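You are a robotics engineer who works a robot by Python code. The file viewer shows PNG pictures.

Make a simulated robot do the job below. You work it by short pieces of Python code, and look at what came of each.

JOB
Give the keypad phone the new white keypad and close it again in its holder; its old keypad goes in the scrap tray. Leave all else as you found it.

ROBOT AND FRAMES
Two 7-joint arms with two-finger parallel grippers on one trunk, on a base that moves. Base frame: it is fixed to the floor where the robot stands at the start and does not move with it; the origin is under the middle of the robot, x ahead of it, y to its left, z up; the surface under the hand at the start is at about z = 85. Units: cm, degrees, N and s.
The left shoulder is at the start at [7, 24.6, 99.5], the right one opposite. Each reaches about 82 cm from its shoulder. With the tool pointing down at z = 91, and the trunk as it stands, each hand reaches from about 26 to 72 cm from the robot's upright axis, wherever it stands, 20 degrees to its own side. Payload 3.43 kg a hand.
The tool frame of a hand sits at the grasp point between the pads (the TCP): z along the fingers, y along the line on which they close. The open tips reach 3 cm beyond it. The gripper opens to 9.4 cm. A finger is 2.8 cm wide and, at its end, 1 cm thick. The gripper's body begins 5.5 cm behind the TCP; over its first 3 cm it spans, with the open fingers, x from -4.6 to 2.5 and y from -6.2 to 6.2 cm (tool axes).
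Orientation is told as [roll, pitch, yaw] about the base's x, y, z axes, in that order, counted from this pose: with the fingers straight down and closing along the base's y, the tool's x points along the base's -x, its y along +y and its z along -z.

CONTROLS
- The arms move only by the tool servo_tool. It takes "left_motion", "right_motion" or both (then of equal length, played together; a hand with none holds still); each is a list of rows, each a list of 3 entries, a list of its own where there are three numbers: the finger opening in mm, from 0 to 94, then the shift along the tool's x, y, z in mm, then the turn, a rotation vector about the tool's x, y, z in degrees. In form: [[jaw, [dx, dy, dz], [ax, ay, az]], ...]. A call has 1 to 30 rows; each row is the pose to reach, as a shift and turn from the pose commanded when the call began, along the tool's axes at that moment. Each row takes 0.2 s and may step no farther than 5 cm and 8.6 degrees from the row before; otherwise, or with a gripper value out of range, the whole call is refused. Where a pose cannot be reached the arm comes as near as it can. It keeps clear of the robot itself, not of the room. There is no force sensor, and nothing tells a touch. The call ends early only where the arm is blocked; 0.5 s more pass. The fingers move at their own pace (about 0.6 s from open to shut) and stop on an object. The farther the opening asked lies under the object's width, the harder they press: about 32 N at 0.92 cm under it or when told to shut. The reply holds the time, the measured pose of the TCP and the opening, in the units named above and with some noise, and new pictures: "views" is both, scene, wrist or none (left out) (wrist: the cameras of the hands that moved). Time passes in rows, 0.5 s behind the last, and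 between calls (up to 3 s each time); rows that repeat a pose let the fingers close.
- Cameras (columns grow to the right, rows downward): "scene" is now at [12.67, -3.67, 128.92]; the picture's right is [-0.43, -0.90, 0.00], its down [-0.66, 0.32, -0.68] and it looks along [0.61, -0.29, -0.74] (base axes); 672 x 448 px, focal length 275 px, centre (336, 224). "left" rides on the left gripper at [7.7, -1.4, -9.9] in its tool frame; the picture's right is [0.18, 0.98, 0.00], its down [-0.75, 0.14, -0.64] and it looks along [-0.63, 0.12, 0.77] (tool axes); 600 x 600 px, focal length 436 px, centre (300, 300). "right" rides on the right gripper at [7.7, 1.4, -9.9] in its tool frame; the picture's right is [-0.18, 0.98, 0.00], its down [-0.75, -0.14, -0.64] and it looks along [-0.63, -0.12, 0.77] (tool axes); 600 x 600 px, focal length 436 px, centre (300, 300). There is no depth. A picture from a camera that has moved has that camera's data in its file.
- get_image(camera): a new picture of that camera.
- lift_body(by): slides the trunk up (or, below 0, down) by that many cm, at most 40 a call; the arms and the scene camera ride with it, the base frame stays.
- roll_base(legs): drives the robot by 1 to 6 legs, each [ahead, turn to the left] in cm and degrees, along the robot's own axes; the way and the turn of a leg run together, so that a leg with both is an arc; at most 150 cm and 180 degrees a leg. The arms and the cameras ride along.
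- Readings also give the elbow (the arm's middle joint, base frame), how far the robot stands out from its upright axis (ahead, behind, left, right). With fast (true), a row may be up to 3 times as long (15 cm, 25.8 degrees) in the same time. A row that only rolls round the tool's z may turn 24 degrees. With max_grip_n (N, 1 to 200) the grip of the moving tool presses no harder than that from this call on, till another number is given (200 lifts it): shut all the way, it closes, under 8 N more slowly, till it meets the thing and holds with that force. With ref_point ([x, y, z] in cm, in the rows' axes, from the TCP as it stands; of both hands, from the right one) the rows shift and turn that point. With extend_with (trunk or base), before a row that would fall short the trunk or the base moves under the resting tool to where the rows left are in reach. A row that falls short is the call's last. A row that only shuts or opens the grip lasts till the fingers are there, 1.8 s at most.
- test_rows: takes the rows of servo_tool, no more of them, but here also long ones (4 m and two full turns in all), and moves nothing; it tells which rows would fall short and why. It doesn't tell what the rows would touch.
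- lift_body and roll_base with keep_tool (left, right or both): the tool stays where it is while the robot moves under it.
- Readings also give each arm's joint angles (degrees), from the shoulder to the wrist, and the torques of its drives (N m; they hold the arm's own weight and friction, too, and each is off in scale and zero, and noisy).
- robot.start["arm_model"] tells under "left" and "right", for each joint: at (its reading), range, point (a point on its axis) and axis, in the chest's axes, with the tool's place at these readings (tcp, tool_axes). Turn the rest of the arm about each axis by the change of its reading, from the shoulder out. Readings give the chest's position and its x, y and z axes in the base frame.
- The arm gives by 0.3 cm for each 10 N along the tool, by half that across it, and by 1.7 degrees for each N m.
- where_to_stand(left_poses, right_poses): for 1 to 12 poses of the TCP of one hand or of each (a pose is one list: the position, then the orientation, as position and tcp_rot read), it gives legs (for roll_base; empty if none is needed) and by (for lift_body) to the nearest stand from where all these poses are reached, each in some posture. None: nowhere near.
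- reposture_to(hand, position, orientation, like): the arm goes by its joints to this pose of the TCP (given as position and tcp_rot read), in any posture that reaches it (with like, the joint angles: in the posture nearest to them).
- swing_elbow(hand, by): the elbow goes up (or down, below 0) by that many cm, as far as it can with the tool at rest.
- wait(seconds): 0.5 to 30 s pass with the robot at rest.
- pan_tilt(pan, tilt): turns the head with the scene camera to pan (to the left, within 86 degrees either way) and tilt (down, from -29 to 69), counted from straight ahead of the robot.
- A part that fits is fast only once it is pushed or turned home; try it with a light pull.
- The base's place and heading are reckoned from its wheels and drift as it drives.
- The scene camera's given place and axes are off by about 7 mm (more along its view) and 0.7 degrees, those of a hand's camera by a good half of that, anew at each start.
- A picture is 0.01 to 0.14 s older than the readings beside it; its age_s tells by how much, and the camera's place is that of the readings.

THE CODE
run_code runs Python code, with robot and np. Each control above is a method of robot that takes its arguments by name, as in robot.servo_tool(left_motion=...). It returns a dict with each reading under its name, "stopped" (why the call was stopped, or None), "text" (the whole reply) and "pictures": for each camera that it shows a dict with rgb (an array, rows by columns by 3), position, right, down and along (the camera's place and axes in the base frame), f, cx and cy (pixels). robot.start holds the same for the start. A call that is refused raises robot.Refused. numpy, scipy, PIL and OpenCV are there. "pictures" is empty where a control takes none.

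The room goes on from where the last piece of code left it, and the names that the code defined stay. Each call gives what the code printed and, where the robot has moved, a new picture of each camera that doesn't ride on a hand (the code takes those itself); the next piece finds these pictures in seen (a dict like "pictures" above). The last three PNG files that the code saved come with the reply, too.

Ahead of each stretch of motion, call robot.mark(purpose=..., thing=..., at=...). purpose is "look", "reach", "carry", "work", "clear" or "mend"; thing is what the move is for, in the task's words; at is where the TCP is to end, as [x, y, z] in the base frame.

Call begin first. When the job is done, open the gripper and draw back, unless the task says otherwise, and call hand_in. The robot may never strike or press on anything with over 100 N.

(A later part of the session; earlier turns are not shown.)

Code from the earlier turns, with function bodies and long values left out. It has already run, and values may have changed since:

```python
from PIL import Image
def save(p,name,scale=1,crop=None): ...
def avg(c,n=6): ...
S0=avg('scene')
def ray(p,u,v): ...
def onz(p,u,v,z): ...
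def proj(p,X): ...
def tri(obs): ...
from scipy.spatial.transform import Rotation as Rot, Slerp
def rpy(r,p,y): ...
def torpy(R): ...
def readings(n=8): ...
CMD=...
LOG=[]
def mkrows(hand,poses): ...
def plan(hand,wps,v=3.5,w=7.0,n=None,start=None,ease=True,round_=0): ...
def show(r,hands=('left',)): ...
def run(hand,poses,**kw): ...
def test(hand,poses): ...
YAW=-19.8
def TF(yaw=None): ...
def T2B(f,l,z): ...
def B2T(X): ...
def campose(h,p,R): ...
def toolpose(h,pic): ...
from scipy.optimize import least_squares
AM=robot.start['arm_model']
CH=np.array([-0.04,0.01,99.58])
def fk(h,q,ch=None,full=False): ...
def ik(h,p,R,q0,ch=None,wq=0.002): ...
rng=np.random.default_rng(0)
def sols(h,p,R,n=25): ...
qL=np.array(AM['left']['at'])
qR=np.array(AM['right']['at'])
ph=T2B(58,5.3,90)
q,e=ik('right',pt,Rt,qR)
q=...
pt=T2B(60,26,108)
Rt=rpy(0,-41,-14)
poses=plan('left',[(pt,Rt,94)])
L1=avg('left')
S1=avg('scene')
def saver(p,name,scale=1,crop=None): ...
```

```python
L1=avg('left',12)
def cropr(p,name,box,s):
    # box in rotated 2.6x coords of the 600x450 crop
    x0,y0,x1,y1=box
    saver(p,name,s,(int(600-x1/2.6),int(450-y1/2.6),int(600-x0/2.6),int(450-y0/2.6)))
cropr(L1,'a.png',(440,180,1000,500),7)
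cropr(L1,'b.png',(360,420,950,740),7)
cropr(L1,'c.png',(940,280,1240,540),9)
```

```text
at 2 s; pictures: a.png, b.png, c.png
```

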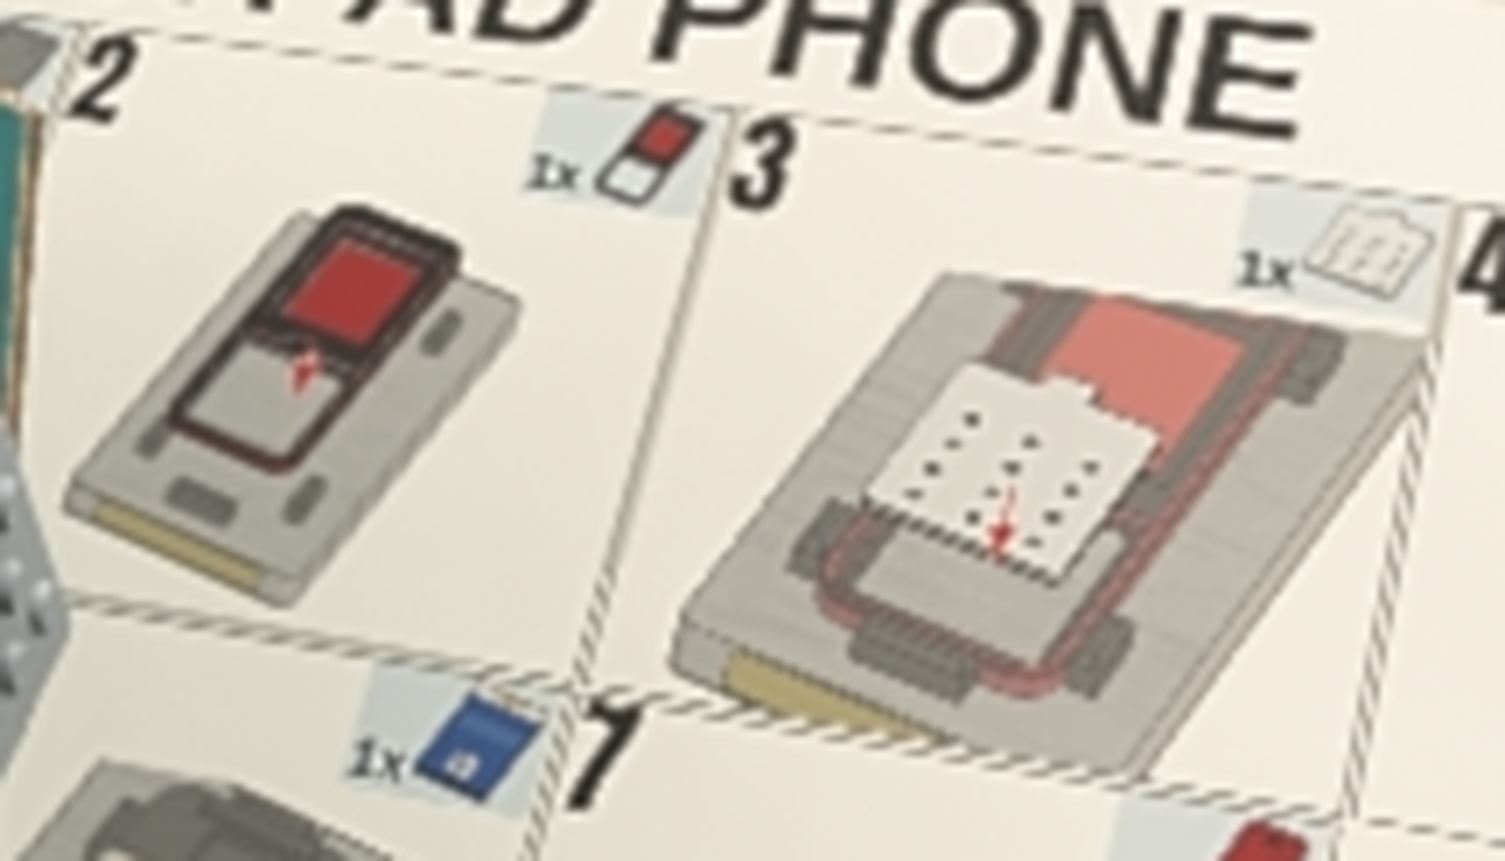

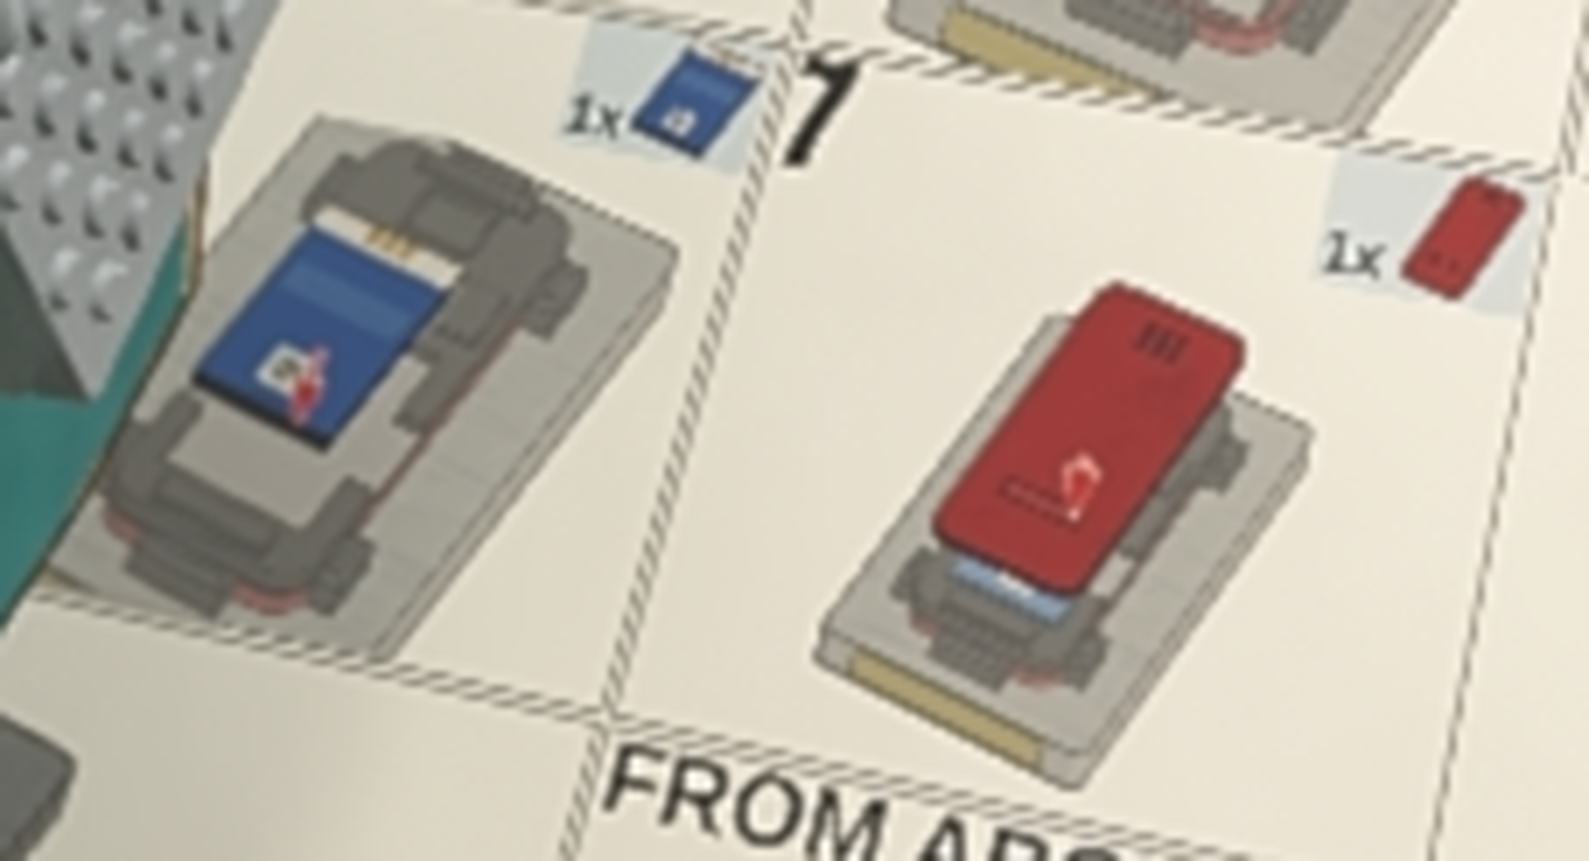

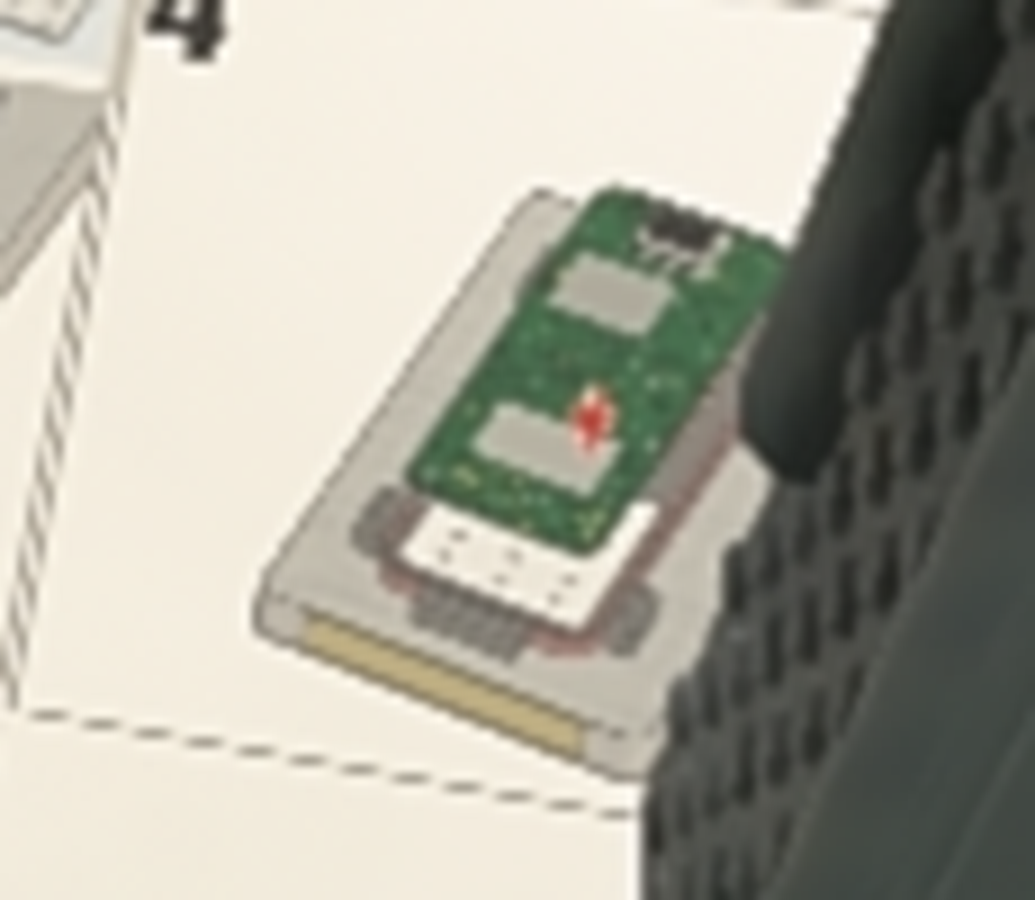

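```python
robot.mark(purpose='look',thing='scrap tray',at=CMD['left'][0].round(1).tolist())
r=robot.pan_tilt(pan=12,tilt=42)
S2=avg('scene'); save(S2,'s.png',2.5)
print({k:v for k,v in S2.items() if k!='rgb'})
```

```text
{'position': array([ 13.8 ,   1.84, 129.76]), 'right': array([ 0.21, -0.98, -0.  ]), 'down': array([-0.65, -0.14, -0.74]), 'along': array([ 0.73,  0.15, -0.67]), 'f': 274.9, 'cx': 336.0, 'cy': 224.0, 'age_s': 0.036}
at 4 s; pictures: scene, s.png
```

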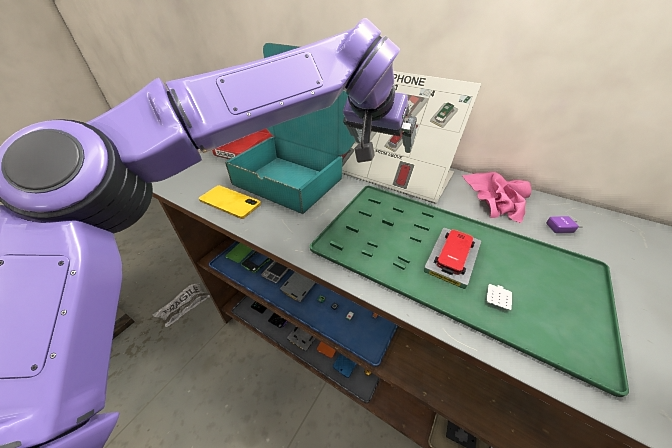

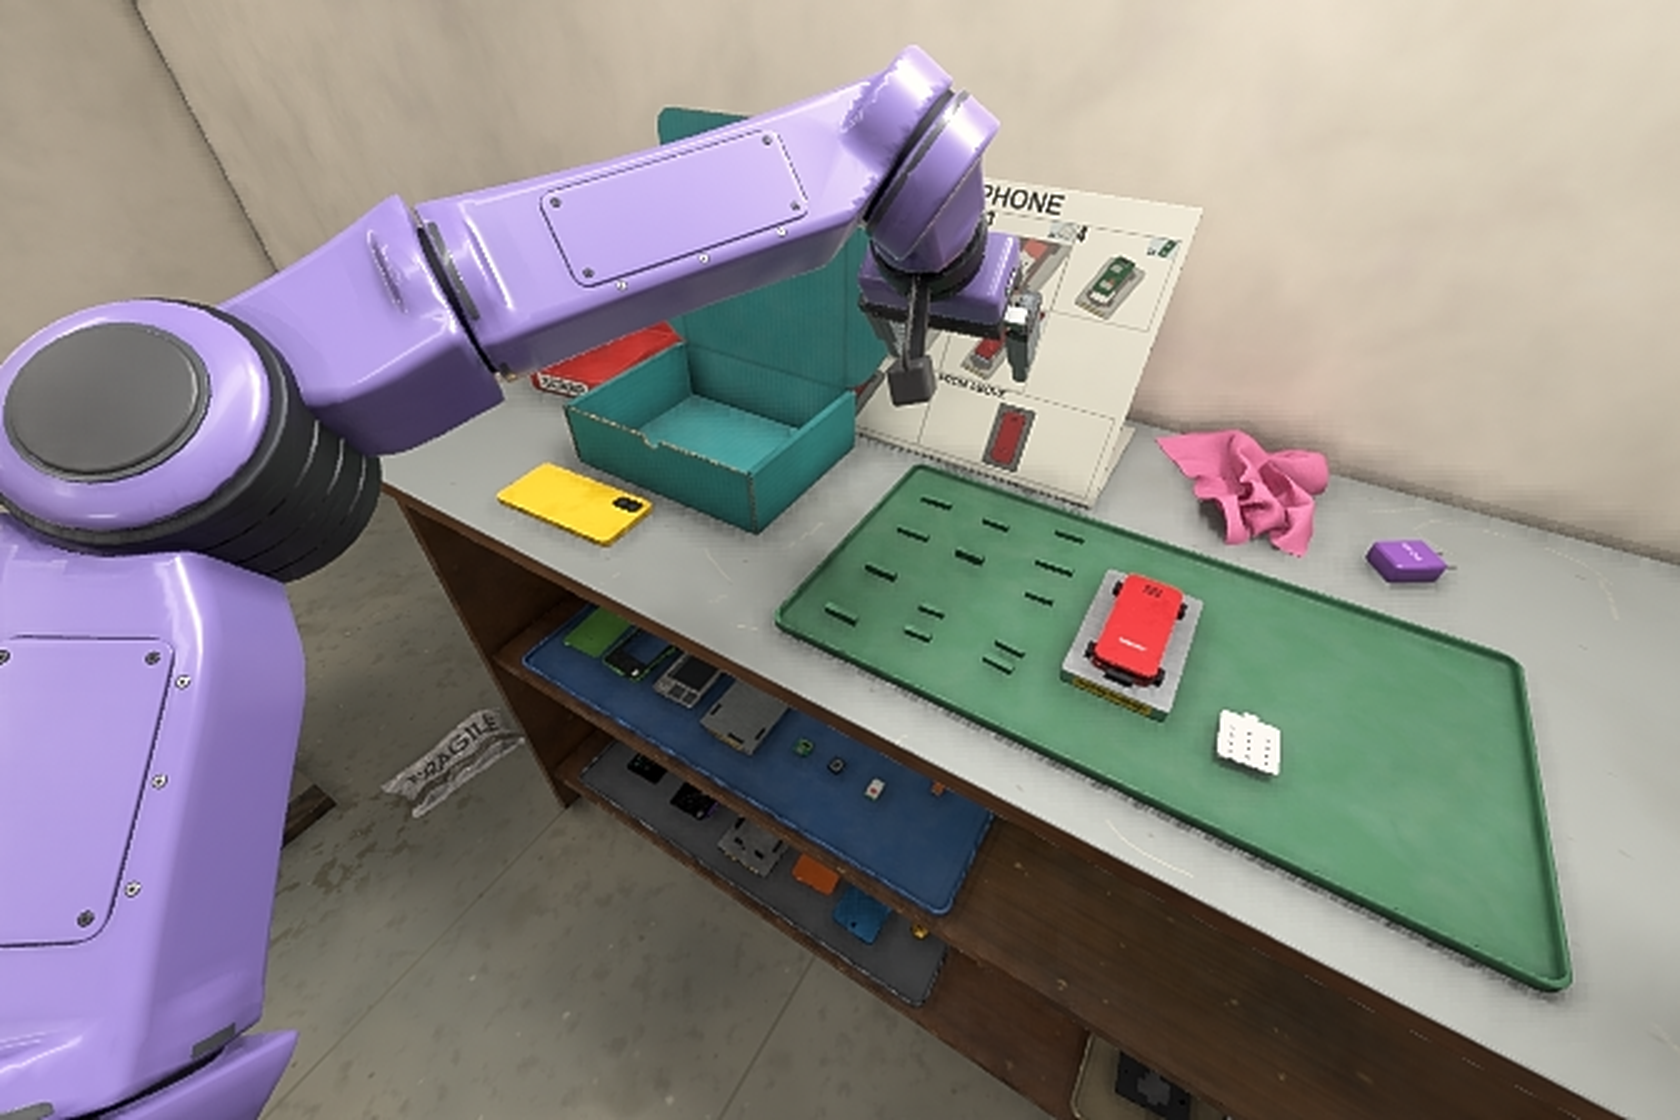

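```python
S2=avg('scene',12)
save(S2,'a.png',12,(190,115,290,185))
save(S2,'b.png',7,(310,175,530,325))
for n,(u,v,z) in dict(trFL=(531,375,87.5),trFR=(590,386,87.5),trlow=(533,392,85),boxFL=(577,465,85),boxFR=(755,533,85),boxBR=(853,450,85),yel=(498,495,86),tabFL=(385,482,85),matFL=(777,625,85.5),matFR=(1570,992,85.5),matBR=(1522,660,85.5),matBL=(917,465,85.5)).items():
    X=onz(S2,u/2.5,v/2.5,z); print(n,X,B2T(X))
ribs=[(936,503),(912,535),(881,572),(841,614),(996,526),(970,556),(931,611),(918,635),(1069,537),(1054,568),(1039,599),(1009,648),(998,664)]
ribs1=[(503,476),(491,518),(472,572),(446,637),(575,473),(561,515),(544,585),(539,615),(650,455),(647,490),(645,524),(636,582),(631,602)]
for a,b in zip(ribs,ribs1): print(B2T(onz(S2,a[0]/2.5,a[1]/2.5,85.7)),B2T(onz(S1,b[0]/2.5,b[1]/2.5,85.7)))
```

```text
trFL [87.1  58.79 87.5 ] [62.03 84.82 87.5 ]
trFR [85.91 49.78 87.5 ] [63.97 75.94 87.5 ]
trlow [87.06 59.3  85.  ] [61.83 85.29 85.  ]
boxFL [72.36 45.15 85.  ] [52.79 66.99 85.  ]
boxFR [64.82 21.45 85.  ] [53.72 42.13 85.  ]
boxBR [82.   14.63 85.  ] [72.2  41.54 85.  ]
yel [64.12 49.68 86.  ] [43.5  68.46 86.  ]
tabFL [64.86 64.49 85.  ] [39.18 82.65 85.  ]
matFL [52.59 15.63 85.5 ] [44.19 32.52 85.5 ]
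matFR [ 34.68 -36.05  85.5 ] [ 44.85 -22.17  85.5 ]
matBR [ 61.53 -45.91  85.5 ] [ 73.45 -22.35  85.5 ]
matBL [79.69  6.76 85.5 ] [72.69 33.35 85.5 ]
[67.11 28.29 85.7 ] [66.83 28.04 85.7 ]
[61.07 28.03 85.7 ] [60.96 27.78 85.7 ]
[54.69 28.02 85.7 ] [54.4  27.79 85.7 ]
[48.08 28.37 85.7 ] [47.66 28.04 85.7 ]
[66.82 21.42 85.7 ] [66.59 21.22 85.7 ]
[61.19 21.81 85.7 ] [60.73 21.55 85.7 ]
[52.59 21.77 85.7 ] [52.32 21.49 85.7 ]
[49.44 21.46 85.7 ] [49.15 21.29 85.7 ]
[69.01 14.57 85.7 ] [68.65 14.24 85.7 ]
[63.79 14.34 85.7 ] [63.4  14.07 85.7 ]
[59.06 14.14 85.7 ] [58.78 13.85 85.7 ]
[52.15 14.3  85.7 ] [51.9  13.96 85.7 ]
[50.05 14.43 85.7 ] [49.77 14.15 85.7 ]
at 4 s; pictures: a.png, b.png
```

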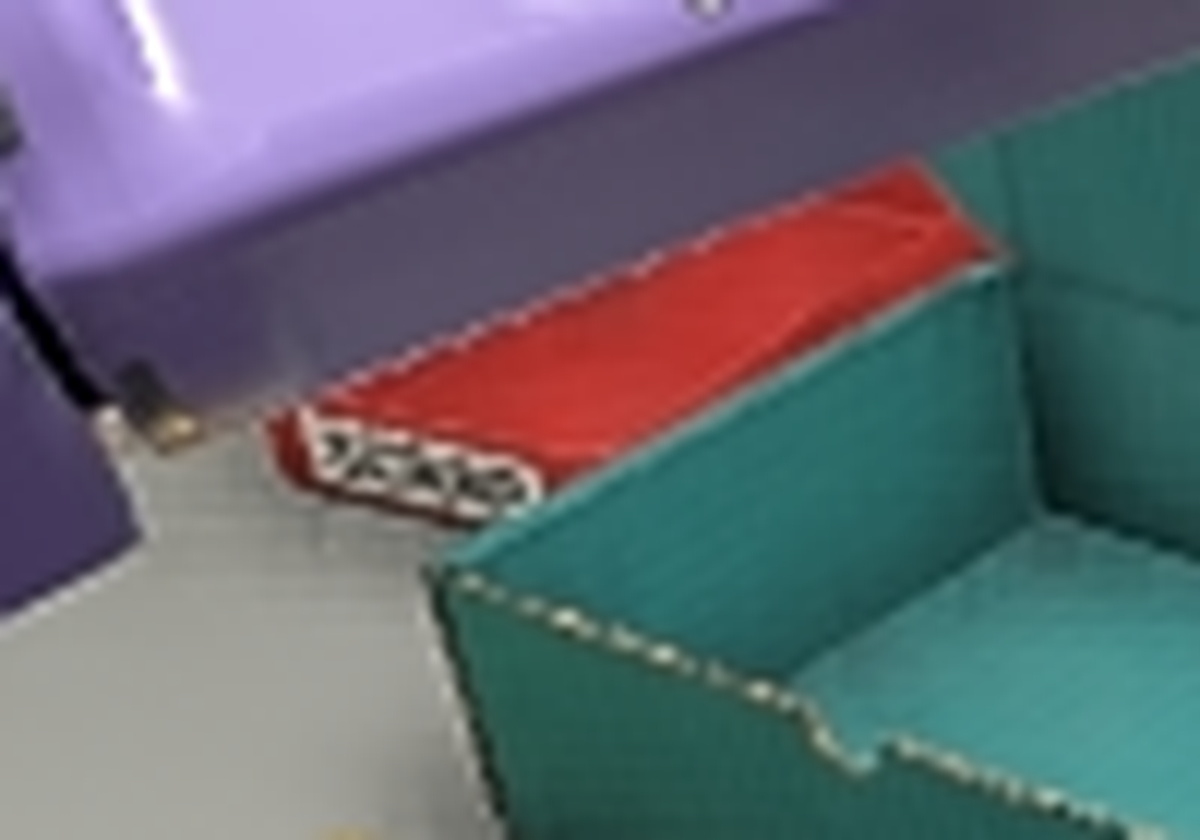

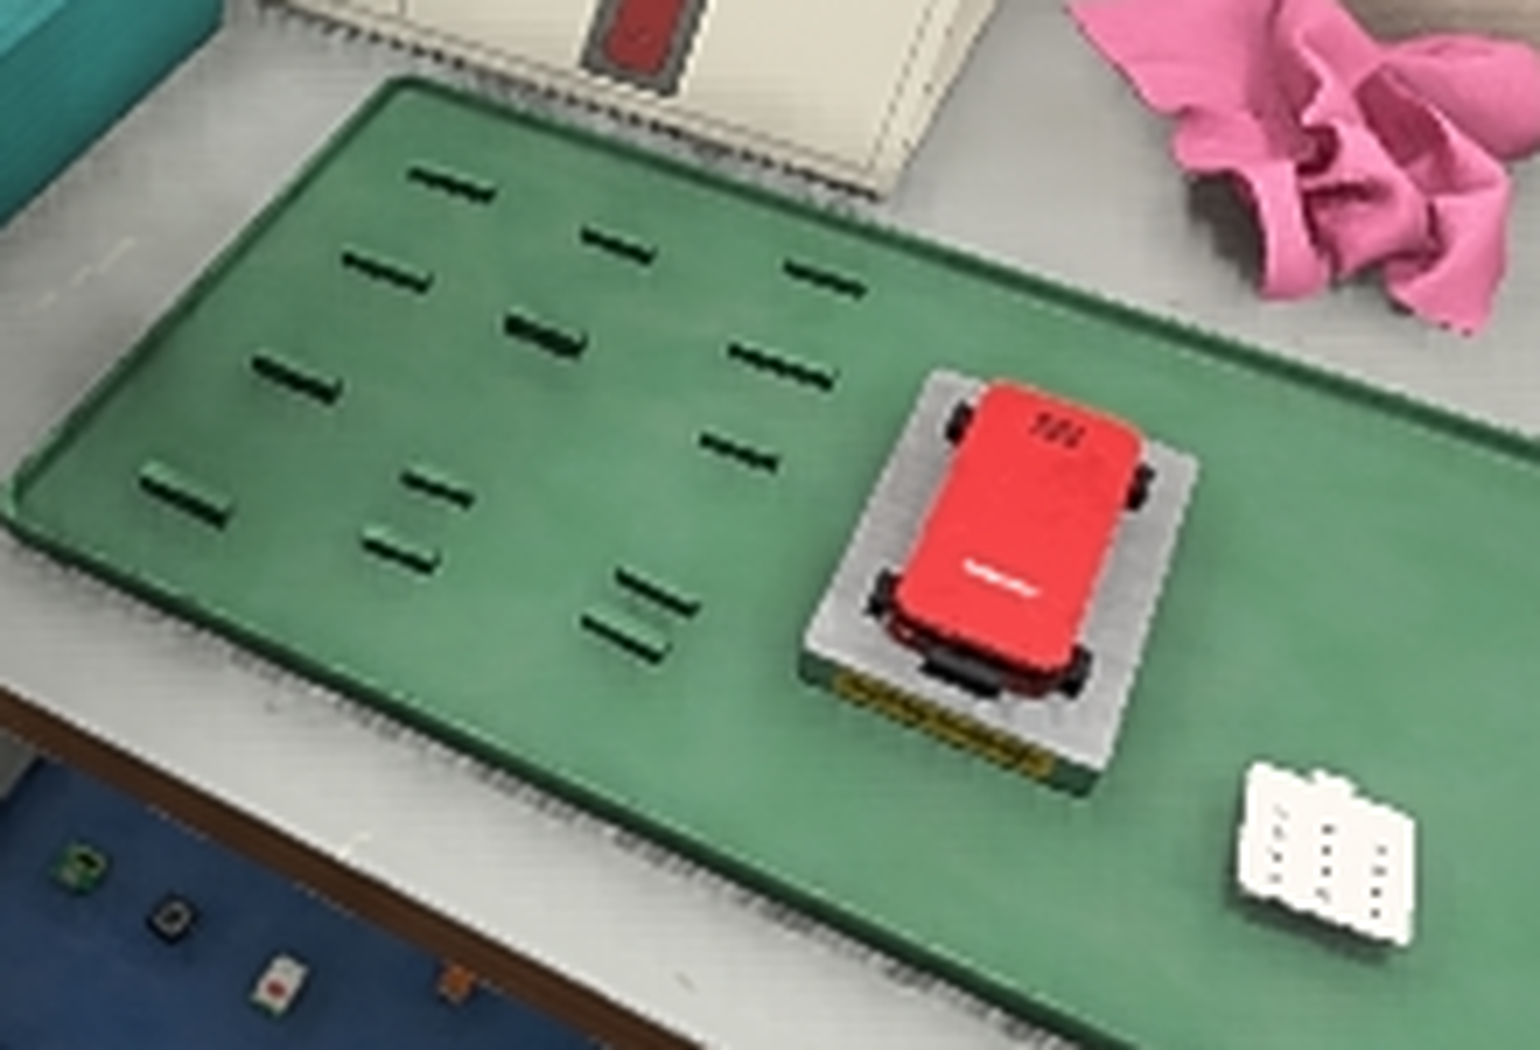

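```python
print(toolpose('left',L1)[0],torpy(toolpose('left',L1)[1]),CMD['left'][0])
print(fk('left',LOG[-1]['left_joint angles'],np.array(LOG[-1]['chest position']))[0],LOG[-1]['chest position'])
for hd in (0,-5):
  print('heading',hd)
  Rb=TF(hd)
  for n,(f,l) in dict(phone=(58,5.3),A=(51.3,28),B=(64,28),C=(51,21.4),F=(63.7,14.2),key=(52.7,-4.4)).items():
    for z in (90,):
        X=Rb.T@np.array([f-5,l-1,z])
        q,e=ik('left',X,rpy(0,0,-hd),qL); print(n,'L',q,round(e,2))
  X=Rb.T@np.array([54-5,5.3-1,90]); q,e=ik('right',X,rpy(0,0,-hd),qR); print('R',q,round(e,2))
print(robot.where_to_stand(left_poses=[list(T2B(f,l,90))+[0,0,YAW] for f,l in [(58,5.3),(51.3,28),(64,28),(52.7,-4.4)]],right_poses=[list(T2B(54,5.3,90))+[0,0,YAW]])['text'])
for (u,v) in [(280,270),(140,0)]: print([B2T(onz(S2,u/2.5,v/2.5,z)) for z in (60,85,110)])
print(B2T(onz(S0,340,420,30)),B2T(onz(S0,340,420,20)))
```

```text
[ 65.14   4.16 107.7 ] [ -0.36 -41.01 -14.06] [ 65.26   4.14 108.  ]
[ 65.22   4.12 107.8 ] [-0.04, 0.02, 99.58]
heading 0
phone L [ 118.16   17.54   67.84   81.53   88.23   99.05 -153.6 ] 0.0
A L [ 133.32   59.36   55.19  110.71   77.62  104.81 -168.83] 0.0
B L [ 128.     38.75   48.69   83.16   90.     91.46 -171.  ] 2.16
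C L [ 129.49   50.45   60.1   111.03   82.02  100.98 -158.43] 0.0
F L [ 117.27   23.23   63.18   72.74   87.04  101.26 -169.31] 0.0
key L [ 117.71    5.6    72.58   80.63   89.86   98.2  -141.46] 0.0
R [149.68 -22.    26.61  79.36  25.2  -75.48  53.23] 0.0
heading -5
phone L [ 120.06   25.56   66.22   88.21   87.22   98.7  -150.19] 0.0
A L [ 136.3    69.35   54.26  115.47   70.84  111.28 -169.81] 0.0
B L [ 134.3    45.41   42.11   88.02   89.99   91.83 -171.  ] 1.78
C L [ 132.92   59.16   57.64  116.04   78.15  104.58 -157.77] 0.0
F L [ 120.06   32.01   61.15   80.18   85.77  100.8  -165.96] 0.0
key L [ 118.74   13.04   71.51   87.07   89.1    97.61 -137.56] 0.0
R [144.36 -22.    33.69  72.33  18.03 -78.92  58.44] 0.0
legs: [[0.0, -45.0], [10.61, 0.0], [0.0, 30.0]]
by: 10.0
[array([100. , 249.2,  60. ]), array([ 68.59, 162.19,  85.  ]), array([ 37.18,  75.18, 110.  ])]
[array([ 646.24, 1749.97,   60.  ]), array([ 419.08, 1125.12,   85.  ]), array([191.91, 500.28, 110.  ])]
[25.28 -1.56 30.  ] [26.5 -1.8 20. ]
at 4 s; pictures: scene
```

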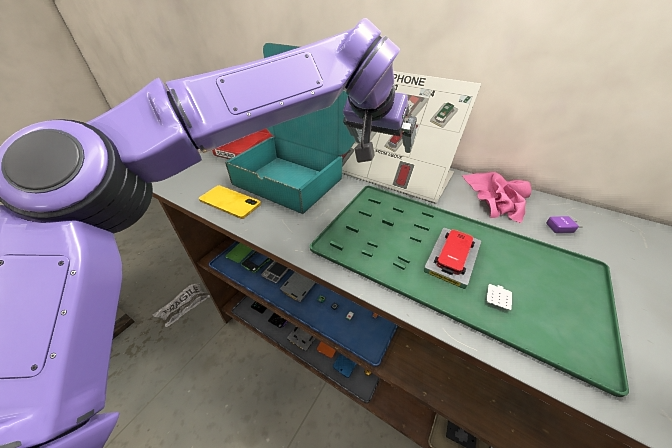

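```python
pts=dict(phone=(58,5.3),A=(51.3,28),B=(64,28),C=(51,21.4),D=(64,21.4),F=(63.7,14.2),key=(52.7,-4.4))
for lift in (0,10,18):
  print('lift',lift)
  for n,(f,l) in pts.items():
    X=np.array([f-5,l-1,90]); ch=CH+[0,0,lift]
    q,e=ik('left',X,rpy(0,0,0),qL,ch); 
    q2,e2=ik('left',X,rpy(0,0,0),np.array([140,10,20,80,0,-90,0.]),ch)
    print(n,q.round(),round(e,2),fk('left',q,ch,True)[2][3].round(),'|',q2.round(),round(e2,2),fk('left',q2,ch,True)[2][3].round())
```

```text
lift 0
phone [ 118.   18.   68.   82.   88.   99. -154.] 0.0 [ 33.  31. 112.] | [146. -11.  22.  82.  17. -74.  47.] 0.0 [ 25.  18. 121.]
A [ 133.   59.   55.  111.   78.  105. -169.] 0.0 [ 20.  48. 110.] | [164.   9.   1. 111.   6. -63.  22.] 0.0 [ 18.  29. 126.]
B [ 128.   39.   49.   83.   90.   91. -171.] 2.16 [ 27.  41. 113.] | [141.  10.   8.  76.   8. -78.  28.] 0.0 [ 27.  29. 120.]
C [ 129.   50.   60.  111.   82.  101. -158.] 0.0 [ 24.  45. 111.] | [164.   4.   9. 111.  10. -63.  29.] 0.0 [ 18.  26. 127.]
D [ 123.   32.   55.   79.   90.   96. -171.] 0.86 [ 30.  38. 112.] | [140.   4.  12.  75.  10. -78.  34.] 0.0 [ 28.  26. 120.]
F [ 117.   23.   63.   73.   87.  101. -169.] 0.0 [ 32.  34. 111.] | [139.  -3.  16.  73.  13. -79.  40.] 0.0 [ 28.  22. 119.]
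key [ 118.    6.   73.   81.   90.   98. -141.] 0.0 [ 33.  25. 112.] | [150. -20.  31.  81.  21. -75.  57.] 0.0 [ 23.  13. 121.]
lift 10
phone [ 108.   18.   65.   84.   84.   88. -146.] 0.0 [ 34.  31. 117.] | [137. -15.  19.  84.  13. -59.  42.] 0.0 [ 28.  16. 128.]
A [ 122.   60.   52.  113.   74.   90. -160.] 0.0 [ 22.  49. 117.] | [151.   7.   0. 113.   1. -45.  16.] 0.0 [ 23.  28. 133.]
B [ 116.   38.   49.   81.   90.   83. -171.] 0.72 [ 29.  41. 119.] | [132.  10.   7.  79.   3. -63.  23.] 0.0 [ 30.  29. 126.]
C [ 119.   51.   56.  114.   77.   87. -150.] 0.0 [ 26.  45. 118.] | [151.   0.   7. 114.   5. -44.  22.] 0.0 [ 23.  24. 134.]
D [ 109.   33.   60.   78.   84.   89. -168.] 0.0 [ 32.  38. 117.] | [131.   3.  10.  78.   6. -63.  29.] 0.0 [ 31.  26. 126.]
F [ 108.   24.   62.   76.   85.   89. -162.] 0.0 [ 34.  34. 117.] | [130.  -5.  14.  76.   8. -64.  35.] 0.0 [ 31.  22. 126.]
key [ 108.    5.   69.   83.   85.   88. -134.] 0.0 [ 35.  25. 117.] | [139. -22.  30.  83.  10. -60.  56.] 0.0 [ 26.  12. 128.]
lift 18
phone [ 100.   16.   63.   82.   81.   80. -142.] 0.0 [ 35.  30. 121.] | [127. -18.  15.  82.  10. -50.  39.] 0.0 [ 31.  15. 132.]
A [ 112.   58.   50.  111.   72.   78. -154.] 0.0 [ 24.  48. 122.] | [139.   6.  -0. 111.  -1. -32.  12.] 0.0 [ 28.  28. 137.]
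B [ 104.   37.   52.   76.   88.   77. -171.] 0.01 [ 31.  40. 122.] | [122.   9.   6.  76.   0. -54.  20.] 0.0 [ 33.  29. 130.]
C [ 109.   48.   53.  111.   73.   77. -144.] 0.0 [ 27.  45. 123.] | [139.  -2.   6. 111.   4. -32.  18.] 0.0 [ 28.  23. 137.]
D [ 100.   32.   59.   76.   83.   80. -164.] 0.0 [ 33.  38. 121.] | [121.   1.   9.  76.   3. -54.  26.] 0.0 [ 33.  25. 130.]
F [  99.   23.   61.   73.   83.   81. -158.] 0.0 [ 35.  33. 120.] | [120.  -7.  12.  73.   6. -55.  32.] 0.0 [ 33.  21. 130.]
key [  99.    3.   65.   81.   80.   81. -130.] 0.0 [ 36.  24. 121.] | [126. -22.  29.  81.  -3. -51.  60.] 0.0 [ 30.  12. 131.]
at 4 s; pictures: none, as the robot has not moved
```

```python
robot.mark(purpose='reach',thing='keypad phone in its holder',at=T2B(70,5.5,108).round(1).tolist())
r=robot.roll_base(legs=[[5,-20]])
print(r['text'])
RB=r
S3=avg('scene',10); L3=avg('left'); R3=avg('right')
for h,p in (('left',L3),('right',R3)):
    X,R=toolpose(h,p); print(h,X,torpy(R),B2T(X))
save(S3,'s.png',2.5); saver(R3,'r.png',1.5); saver(L3,'l.png',1.5)
```

```text
t: 5.7
left_position: [67.62, -19.66, 107.71]
left_tcp_rot: [-0.3, -41.0, -34.4]
left_opening: 9.42
left_joint angles: [125.9, 18.4, 74.8, 71.2, 75.8, 77.5, -161.7]
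left_joint torques: [17.05, 1.81, 7.17, -3.55, -0.26, -0.42, 0.06]
left_elbow: [44.33, 17.97, 115.43]
right_position: [26.0, -55.65, 109.73]
right_tcp_rot: [0.0, 0.1, -20.1]
right_opening: 9.42
right_joint angles: [169.6, -11.0, -44.8, 93.1, 48.6, -105.7, -11.1]
right_joint torques: [8.58, -4.14, -2.61, -7.18, 0.02, -0.07, 0.01]
right_elbow: [11.2, -25.61, 127.67]
trunk travel left (down, up): [-57.5, 26.5]
robot x, y, heading: [4.91, -1.01, -20.1]
stands out: [69.6, 27.2, 38.5, 50.4]
chest position: [5.01, -0.88, 99.5]
chest axes: [[0.9383, -0.3457, -0.0005], [0.3457, 0.9383, 0.0005], [0.0003, -0.0007, 1.0]]
head pan, tilt: [11.9, 41.9]
left [ 67.49 -19.58 107.75] [ -0.37 -41.18 -34.18] [ 70.14   4.44 107.75]
right [ 26.04 -55.86 109.67] [ -0.03   0.1  -20.26] [ 43.42 -43.73 109.67]
at 6 s; pictures: scene, s.png, r.png, l.png
```

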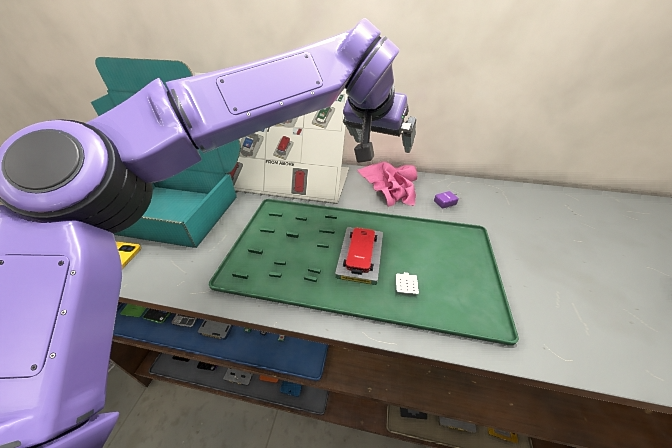

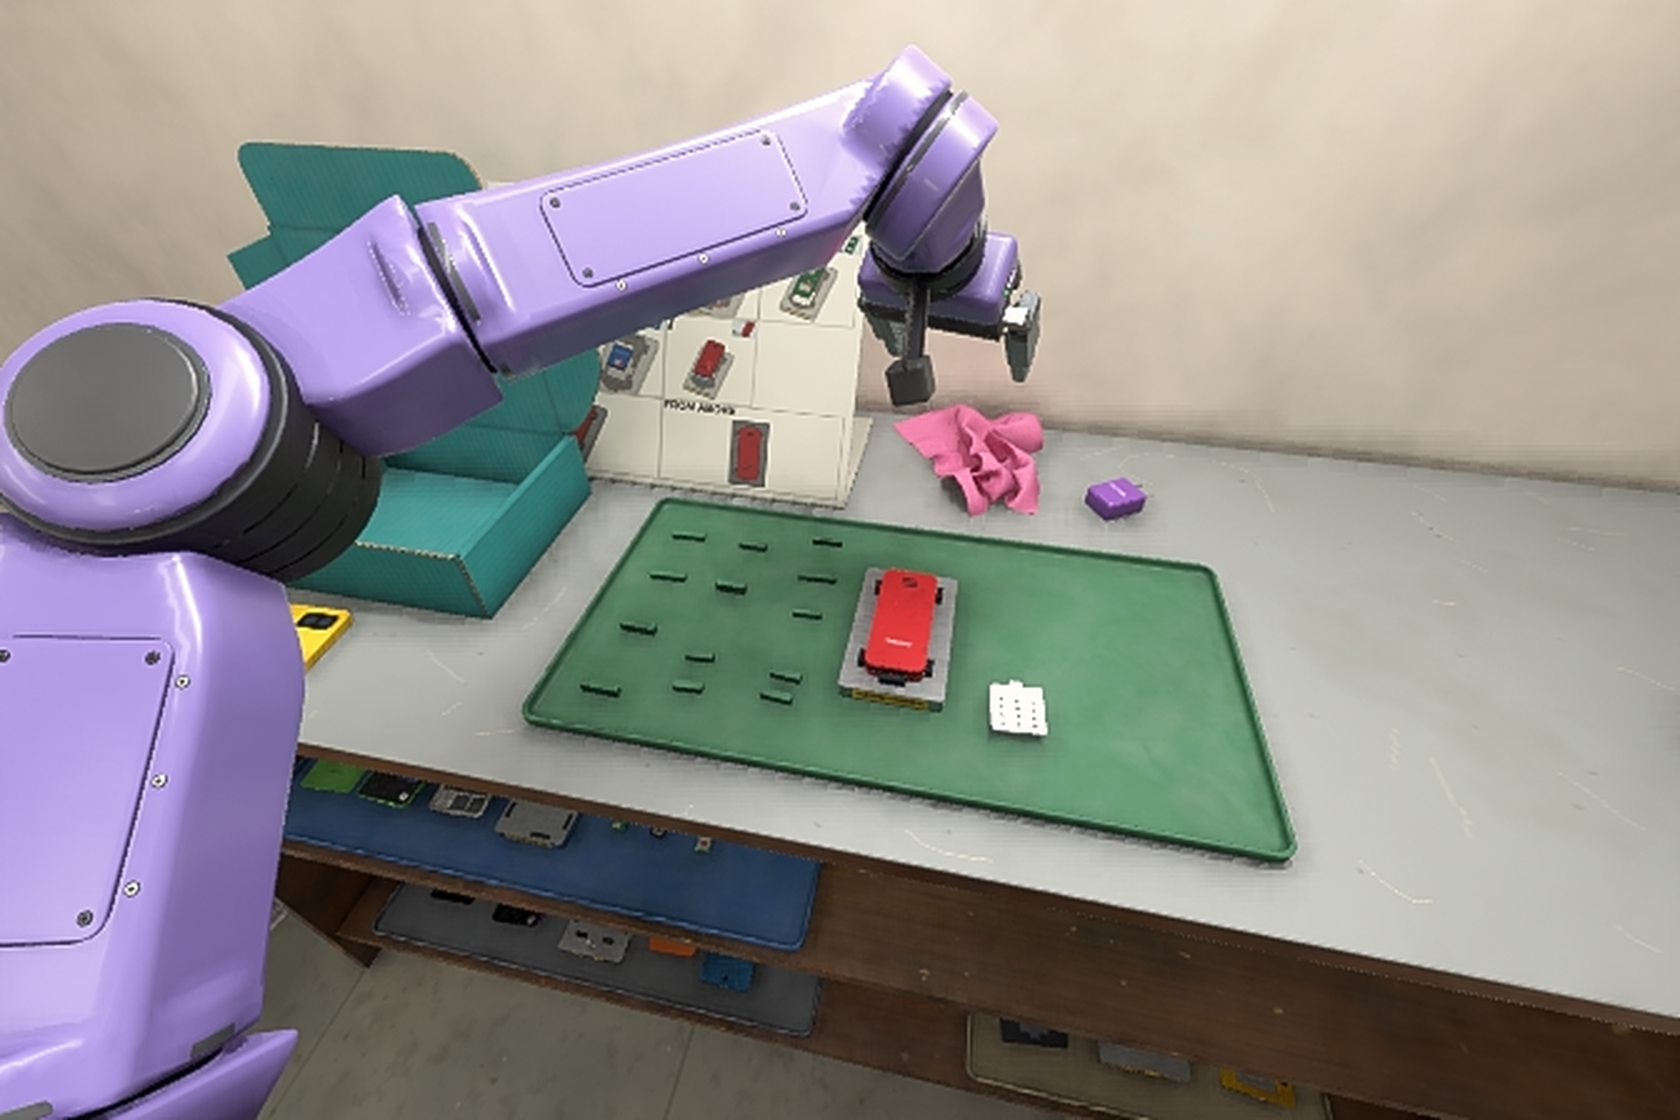

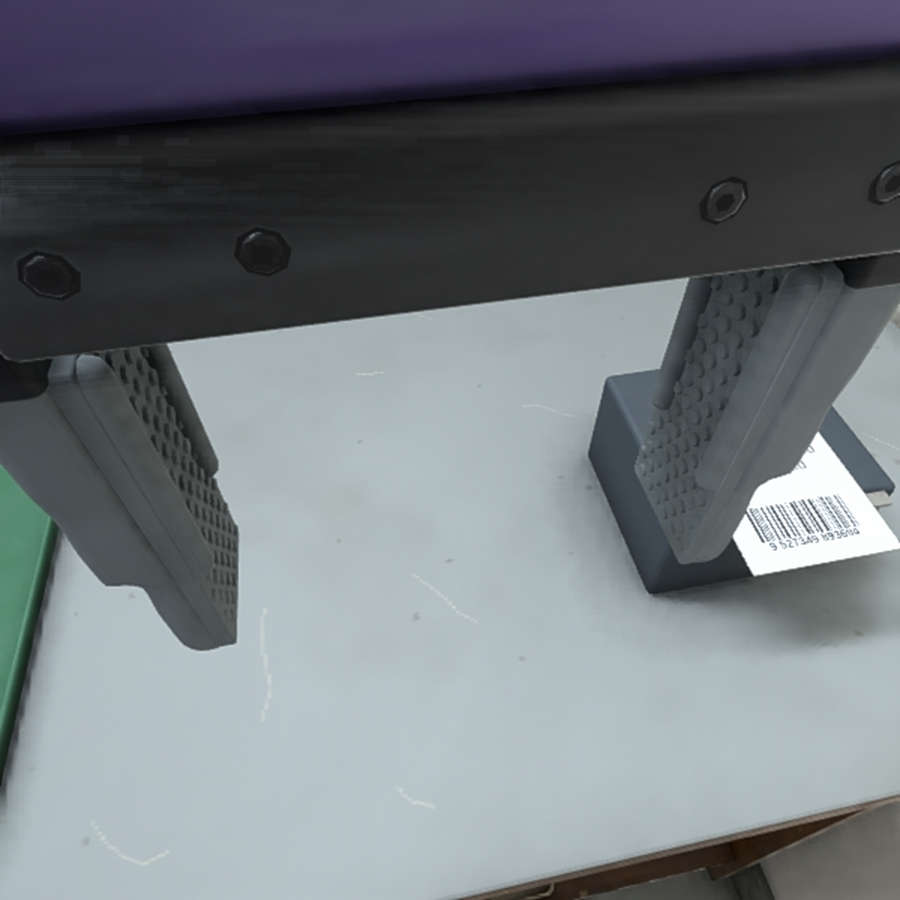

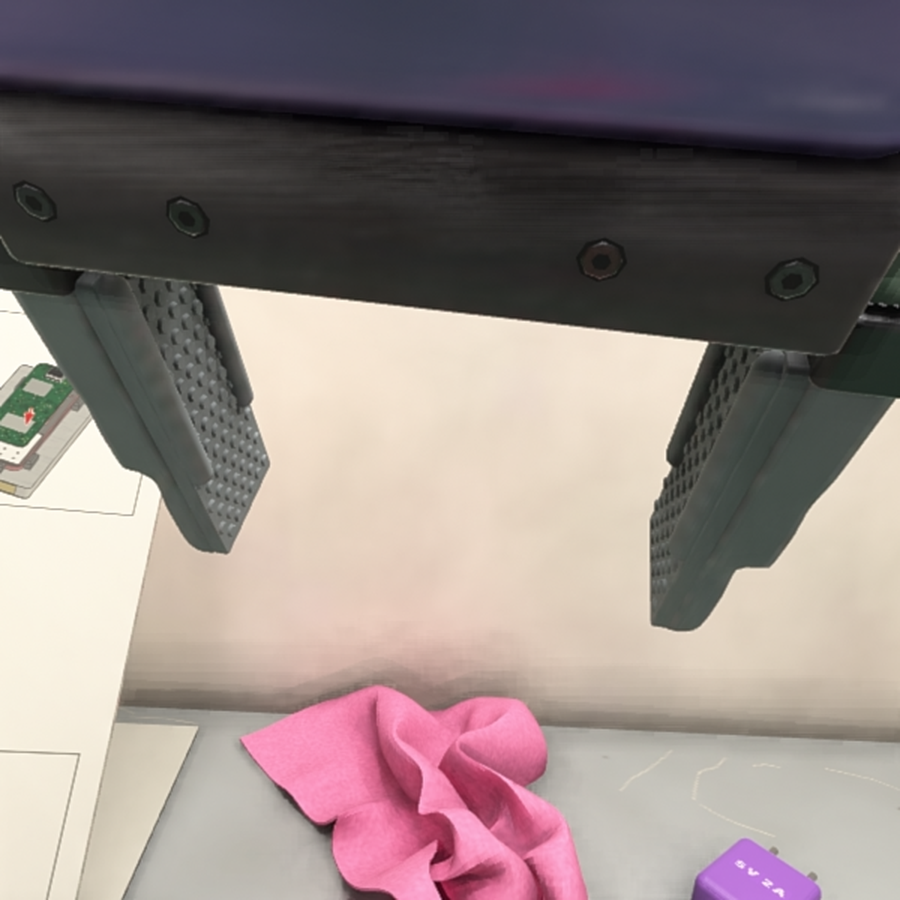

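```python
Rz=TF(-20.2); 
for h in CMD:
    CMD[h][0]=Rz@(CMD[h][0]-np.array([-0.04,0.01,0]))+np.array([5.0,-0.88,0]); CMD[h][1]=Rz@CMD[h][1]
    print(h,CMD[h][0],torpy(CMD[h][1]))
CMD0={h:[np.array(CMD[h][0]),CMD[h][1].copy(),CMD[h][2]] for h in CMD}
for n,(u,v,z) in dict(hFL=(839,686,86.5),hFR=(944,701,86.5),hBR=(958,571,86.5),hBL=(866,568,86.5),cov=(902,621,88),key=(1018,710,86),matFL=(524,718,85.5),matFR=(1294,858,85.5)).items(): print(n,B2T(onz(S3,u/2.5,v/2.5,z)))
def TR(r,p,y): return TF()@rpy(r,p,y)
wp=[(T2B(58,5.3,98),TR(0,0,0),70),(T2B(58,5.3,91),TR(0,0,0),70),(T2B(58,5.3,96),TR(0,0,0),70),(T2B(51,28,96),TR(0,0,0),70),(T2B(51,28,90),TR(0,0,0),70)]
test('left',wp)
for n,(f,l) in pts.items():
    print(n,end=' '); test('left',wp[:3]+[(T2B(f,l,95),TR(0,0,0),70),(T2B(f,l,89),TR(0,0,0),70)])
for y in (90,70):
    test('right',[(T2B(56,-12,100),TR(0,-45,y),94),(T2B(56,-9,91),TR(0,-50,y),94),(T2B(56,-3,100),TR(0,0,0),60),(T2B(54,5.3,95),TR(0,0,0),60),(T2B(54,5.3,89),TR(0,0,0),60)])
```

```text
left [ 67.71 -19.55 108.  ] [ -0.  -41.  -34.2]
right [ 26.14 -55.66 109.85] [  0.    -0.03 -20.2 ]
hFL [51.45  9.28 86.5 ]
hFR [51.64  1.11 86.5 ]
hBR [66.58  1.14 86.5 ]
hBL [65.3   9.55 86.5 ]
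cov [57.89  5.28 88.  ]
key [52.31 -4.54 86.  ]
matFL [44.41 32.52 85.5 ]
matFR [ 44.46 -22.3   85.5 ]
left hand would fall short: row 4 (row 4: joint 7 at its end (1 is at the shoulder); short by 1.0 cm and 0.0 degrees; another posture of the arm reaches the last pose; with extend_with the robot looks for a place from which the rows are in reach)
phone every row is in reach
A left hand would fall short: row 4 (row 4: joint 7 at its end (1 is at the shoulder); short by 0.5 cm and 0.0 degrees; another posture of the arm reaches the last pose; with extend_with the robot looks for a place from which the rows are in reach)
B left hand would fall short: row 4, 5 (row 4: joint 7 at its end (1 is at the shoulder); short by 10.6 cm and 0.0 degrees; another posture of the arm reaches the last pose; with extend_with the robot looks for a place from which the rows are in reach)
C every row is in reach
D left hand would fall short: row 4, 5 (row 4: joint 7 at its end (1 is at the shoulder); short by 5.6 cm and 0.0 degrees; another posture of the arm reaches the last pose; with extend_with the robot looks for a place from which the rows are in reach)
F every row is in reach
key every row is in reach
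right hand would fall short: row 1, 2, 3, 4, 5 (row 1: the arm would meet the robot's body; short by 22.4 cm and 63.0 degrees; the last pose is in reach with the trunk moved by 5.0 cm; with extend_with the robot looks for a place from which the rows are in reach)
right hand would fall short: row 1, 2, 3, 4, 5 (row 1: the arm would meet the robot's body; short by 27.4 cm and 63.0 degrees; the last pose is in reach with the trunk moved by 5.0 cm; with extend_with the robot looks for a place from which the rows are in reach)
at 6 s; pictures: scene
```

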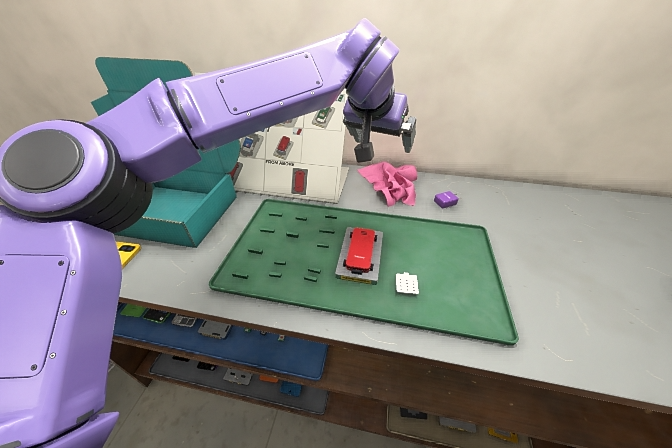

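```python
robot.mark(purpose='reach',thing='back cover of the keypad phone',at=T2B(58,5.3,91).round(1).tolist())
r=run('left',plan('left',[(T2B(59,5.3,100),TR(0,0,0),94)]))
L4=avg('left',10); saver(L4,'l.png',2.6,(0,0,600,420))
def rep(h,p):
    X,R=toolpose(h,p); print('meas T',B2T(X),torpy(TF().T@R),'cmd T',B2T(CMD[h][0]),torpy(TF().T@CMD[h][1]))
rep('left',L4)
```

```text
t 7.9 stopped None
left [57.26, -14.98, 99.72] [-0.3, -0.2, -20.1] open 9.42 cmd [ 57.31 -15.   100.  ] [  0.    0.  -19.8] 94.0
  q [126.4, 14.0, 68.4, 70.4, 89.8, 112.3, -166.3] tq [17.46, 2.38, 6.29, -3.83, 0.18, 0.2, 0.04] elb [43.9, 15.72, 115.61]
["left joints allow a turn about the tool's z of: [0.0, -340.0]"]
meas T [58.89  5.15 99.84] [-0.22 -0.3  -0.28] cmd T [ 59.    5.3 100. ] [-0.  0.  0.]
at 8 s; pictures: scene, l.png
```

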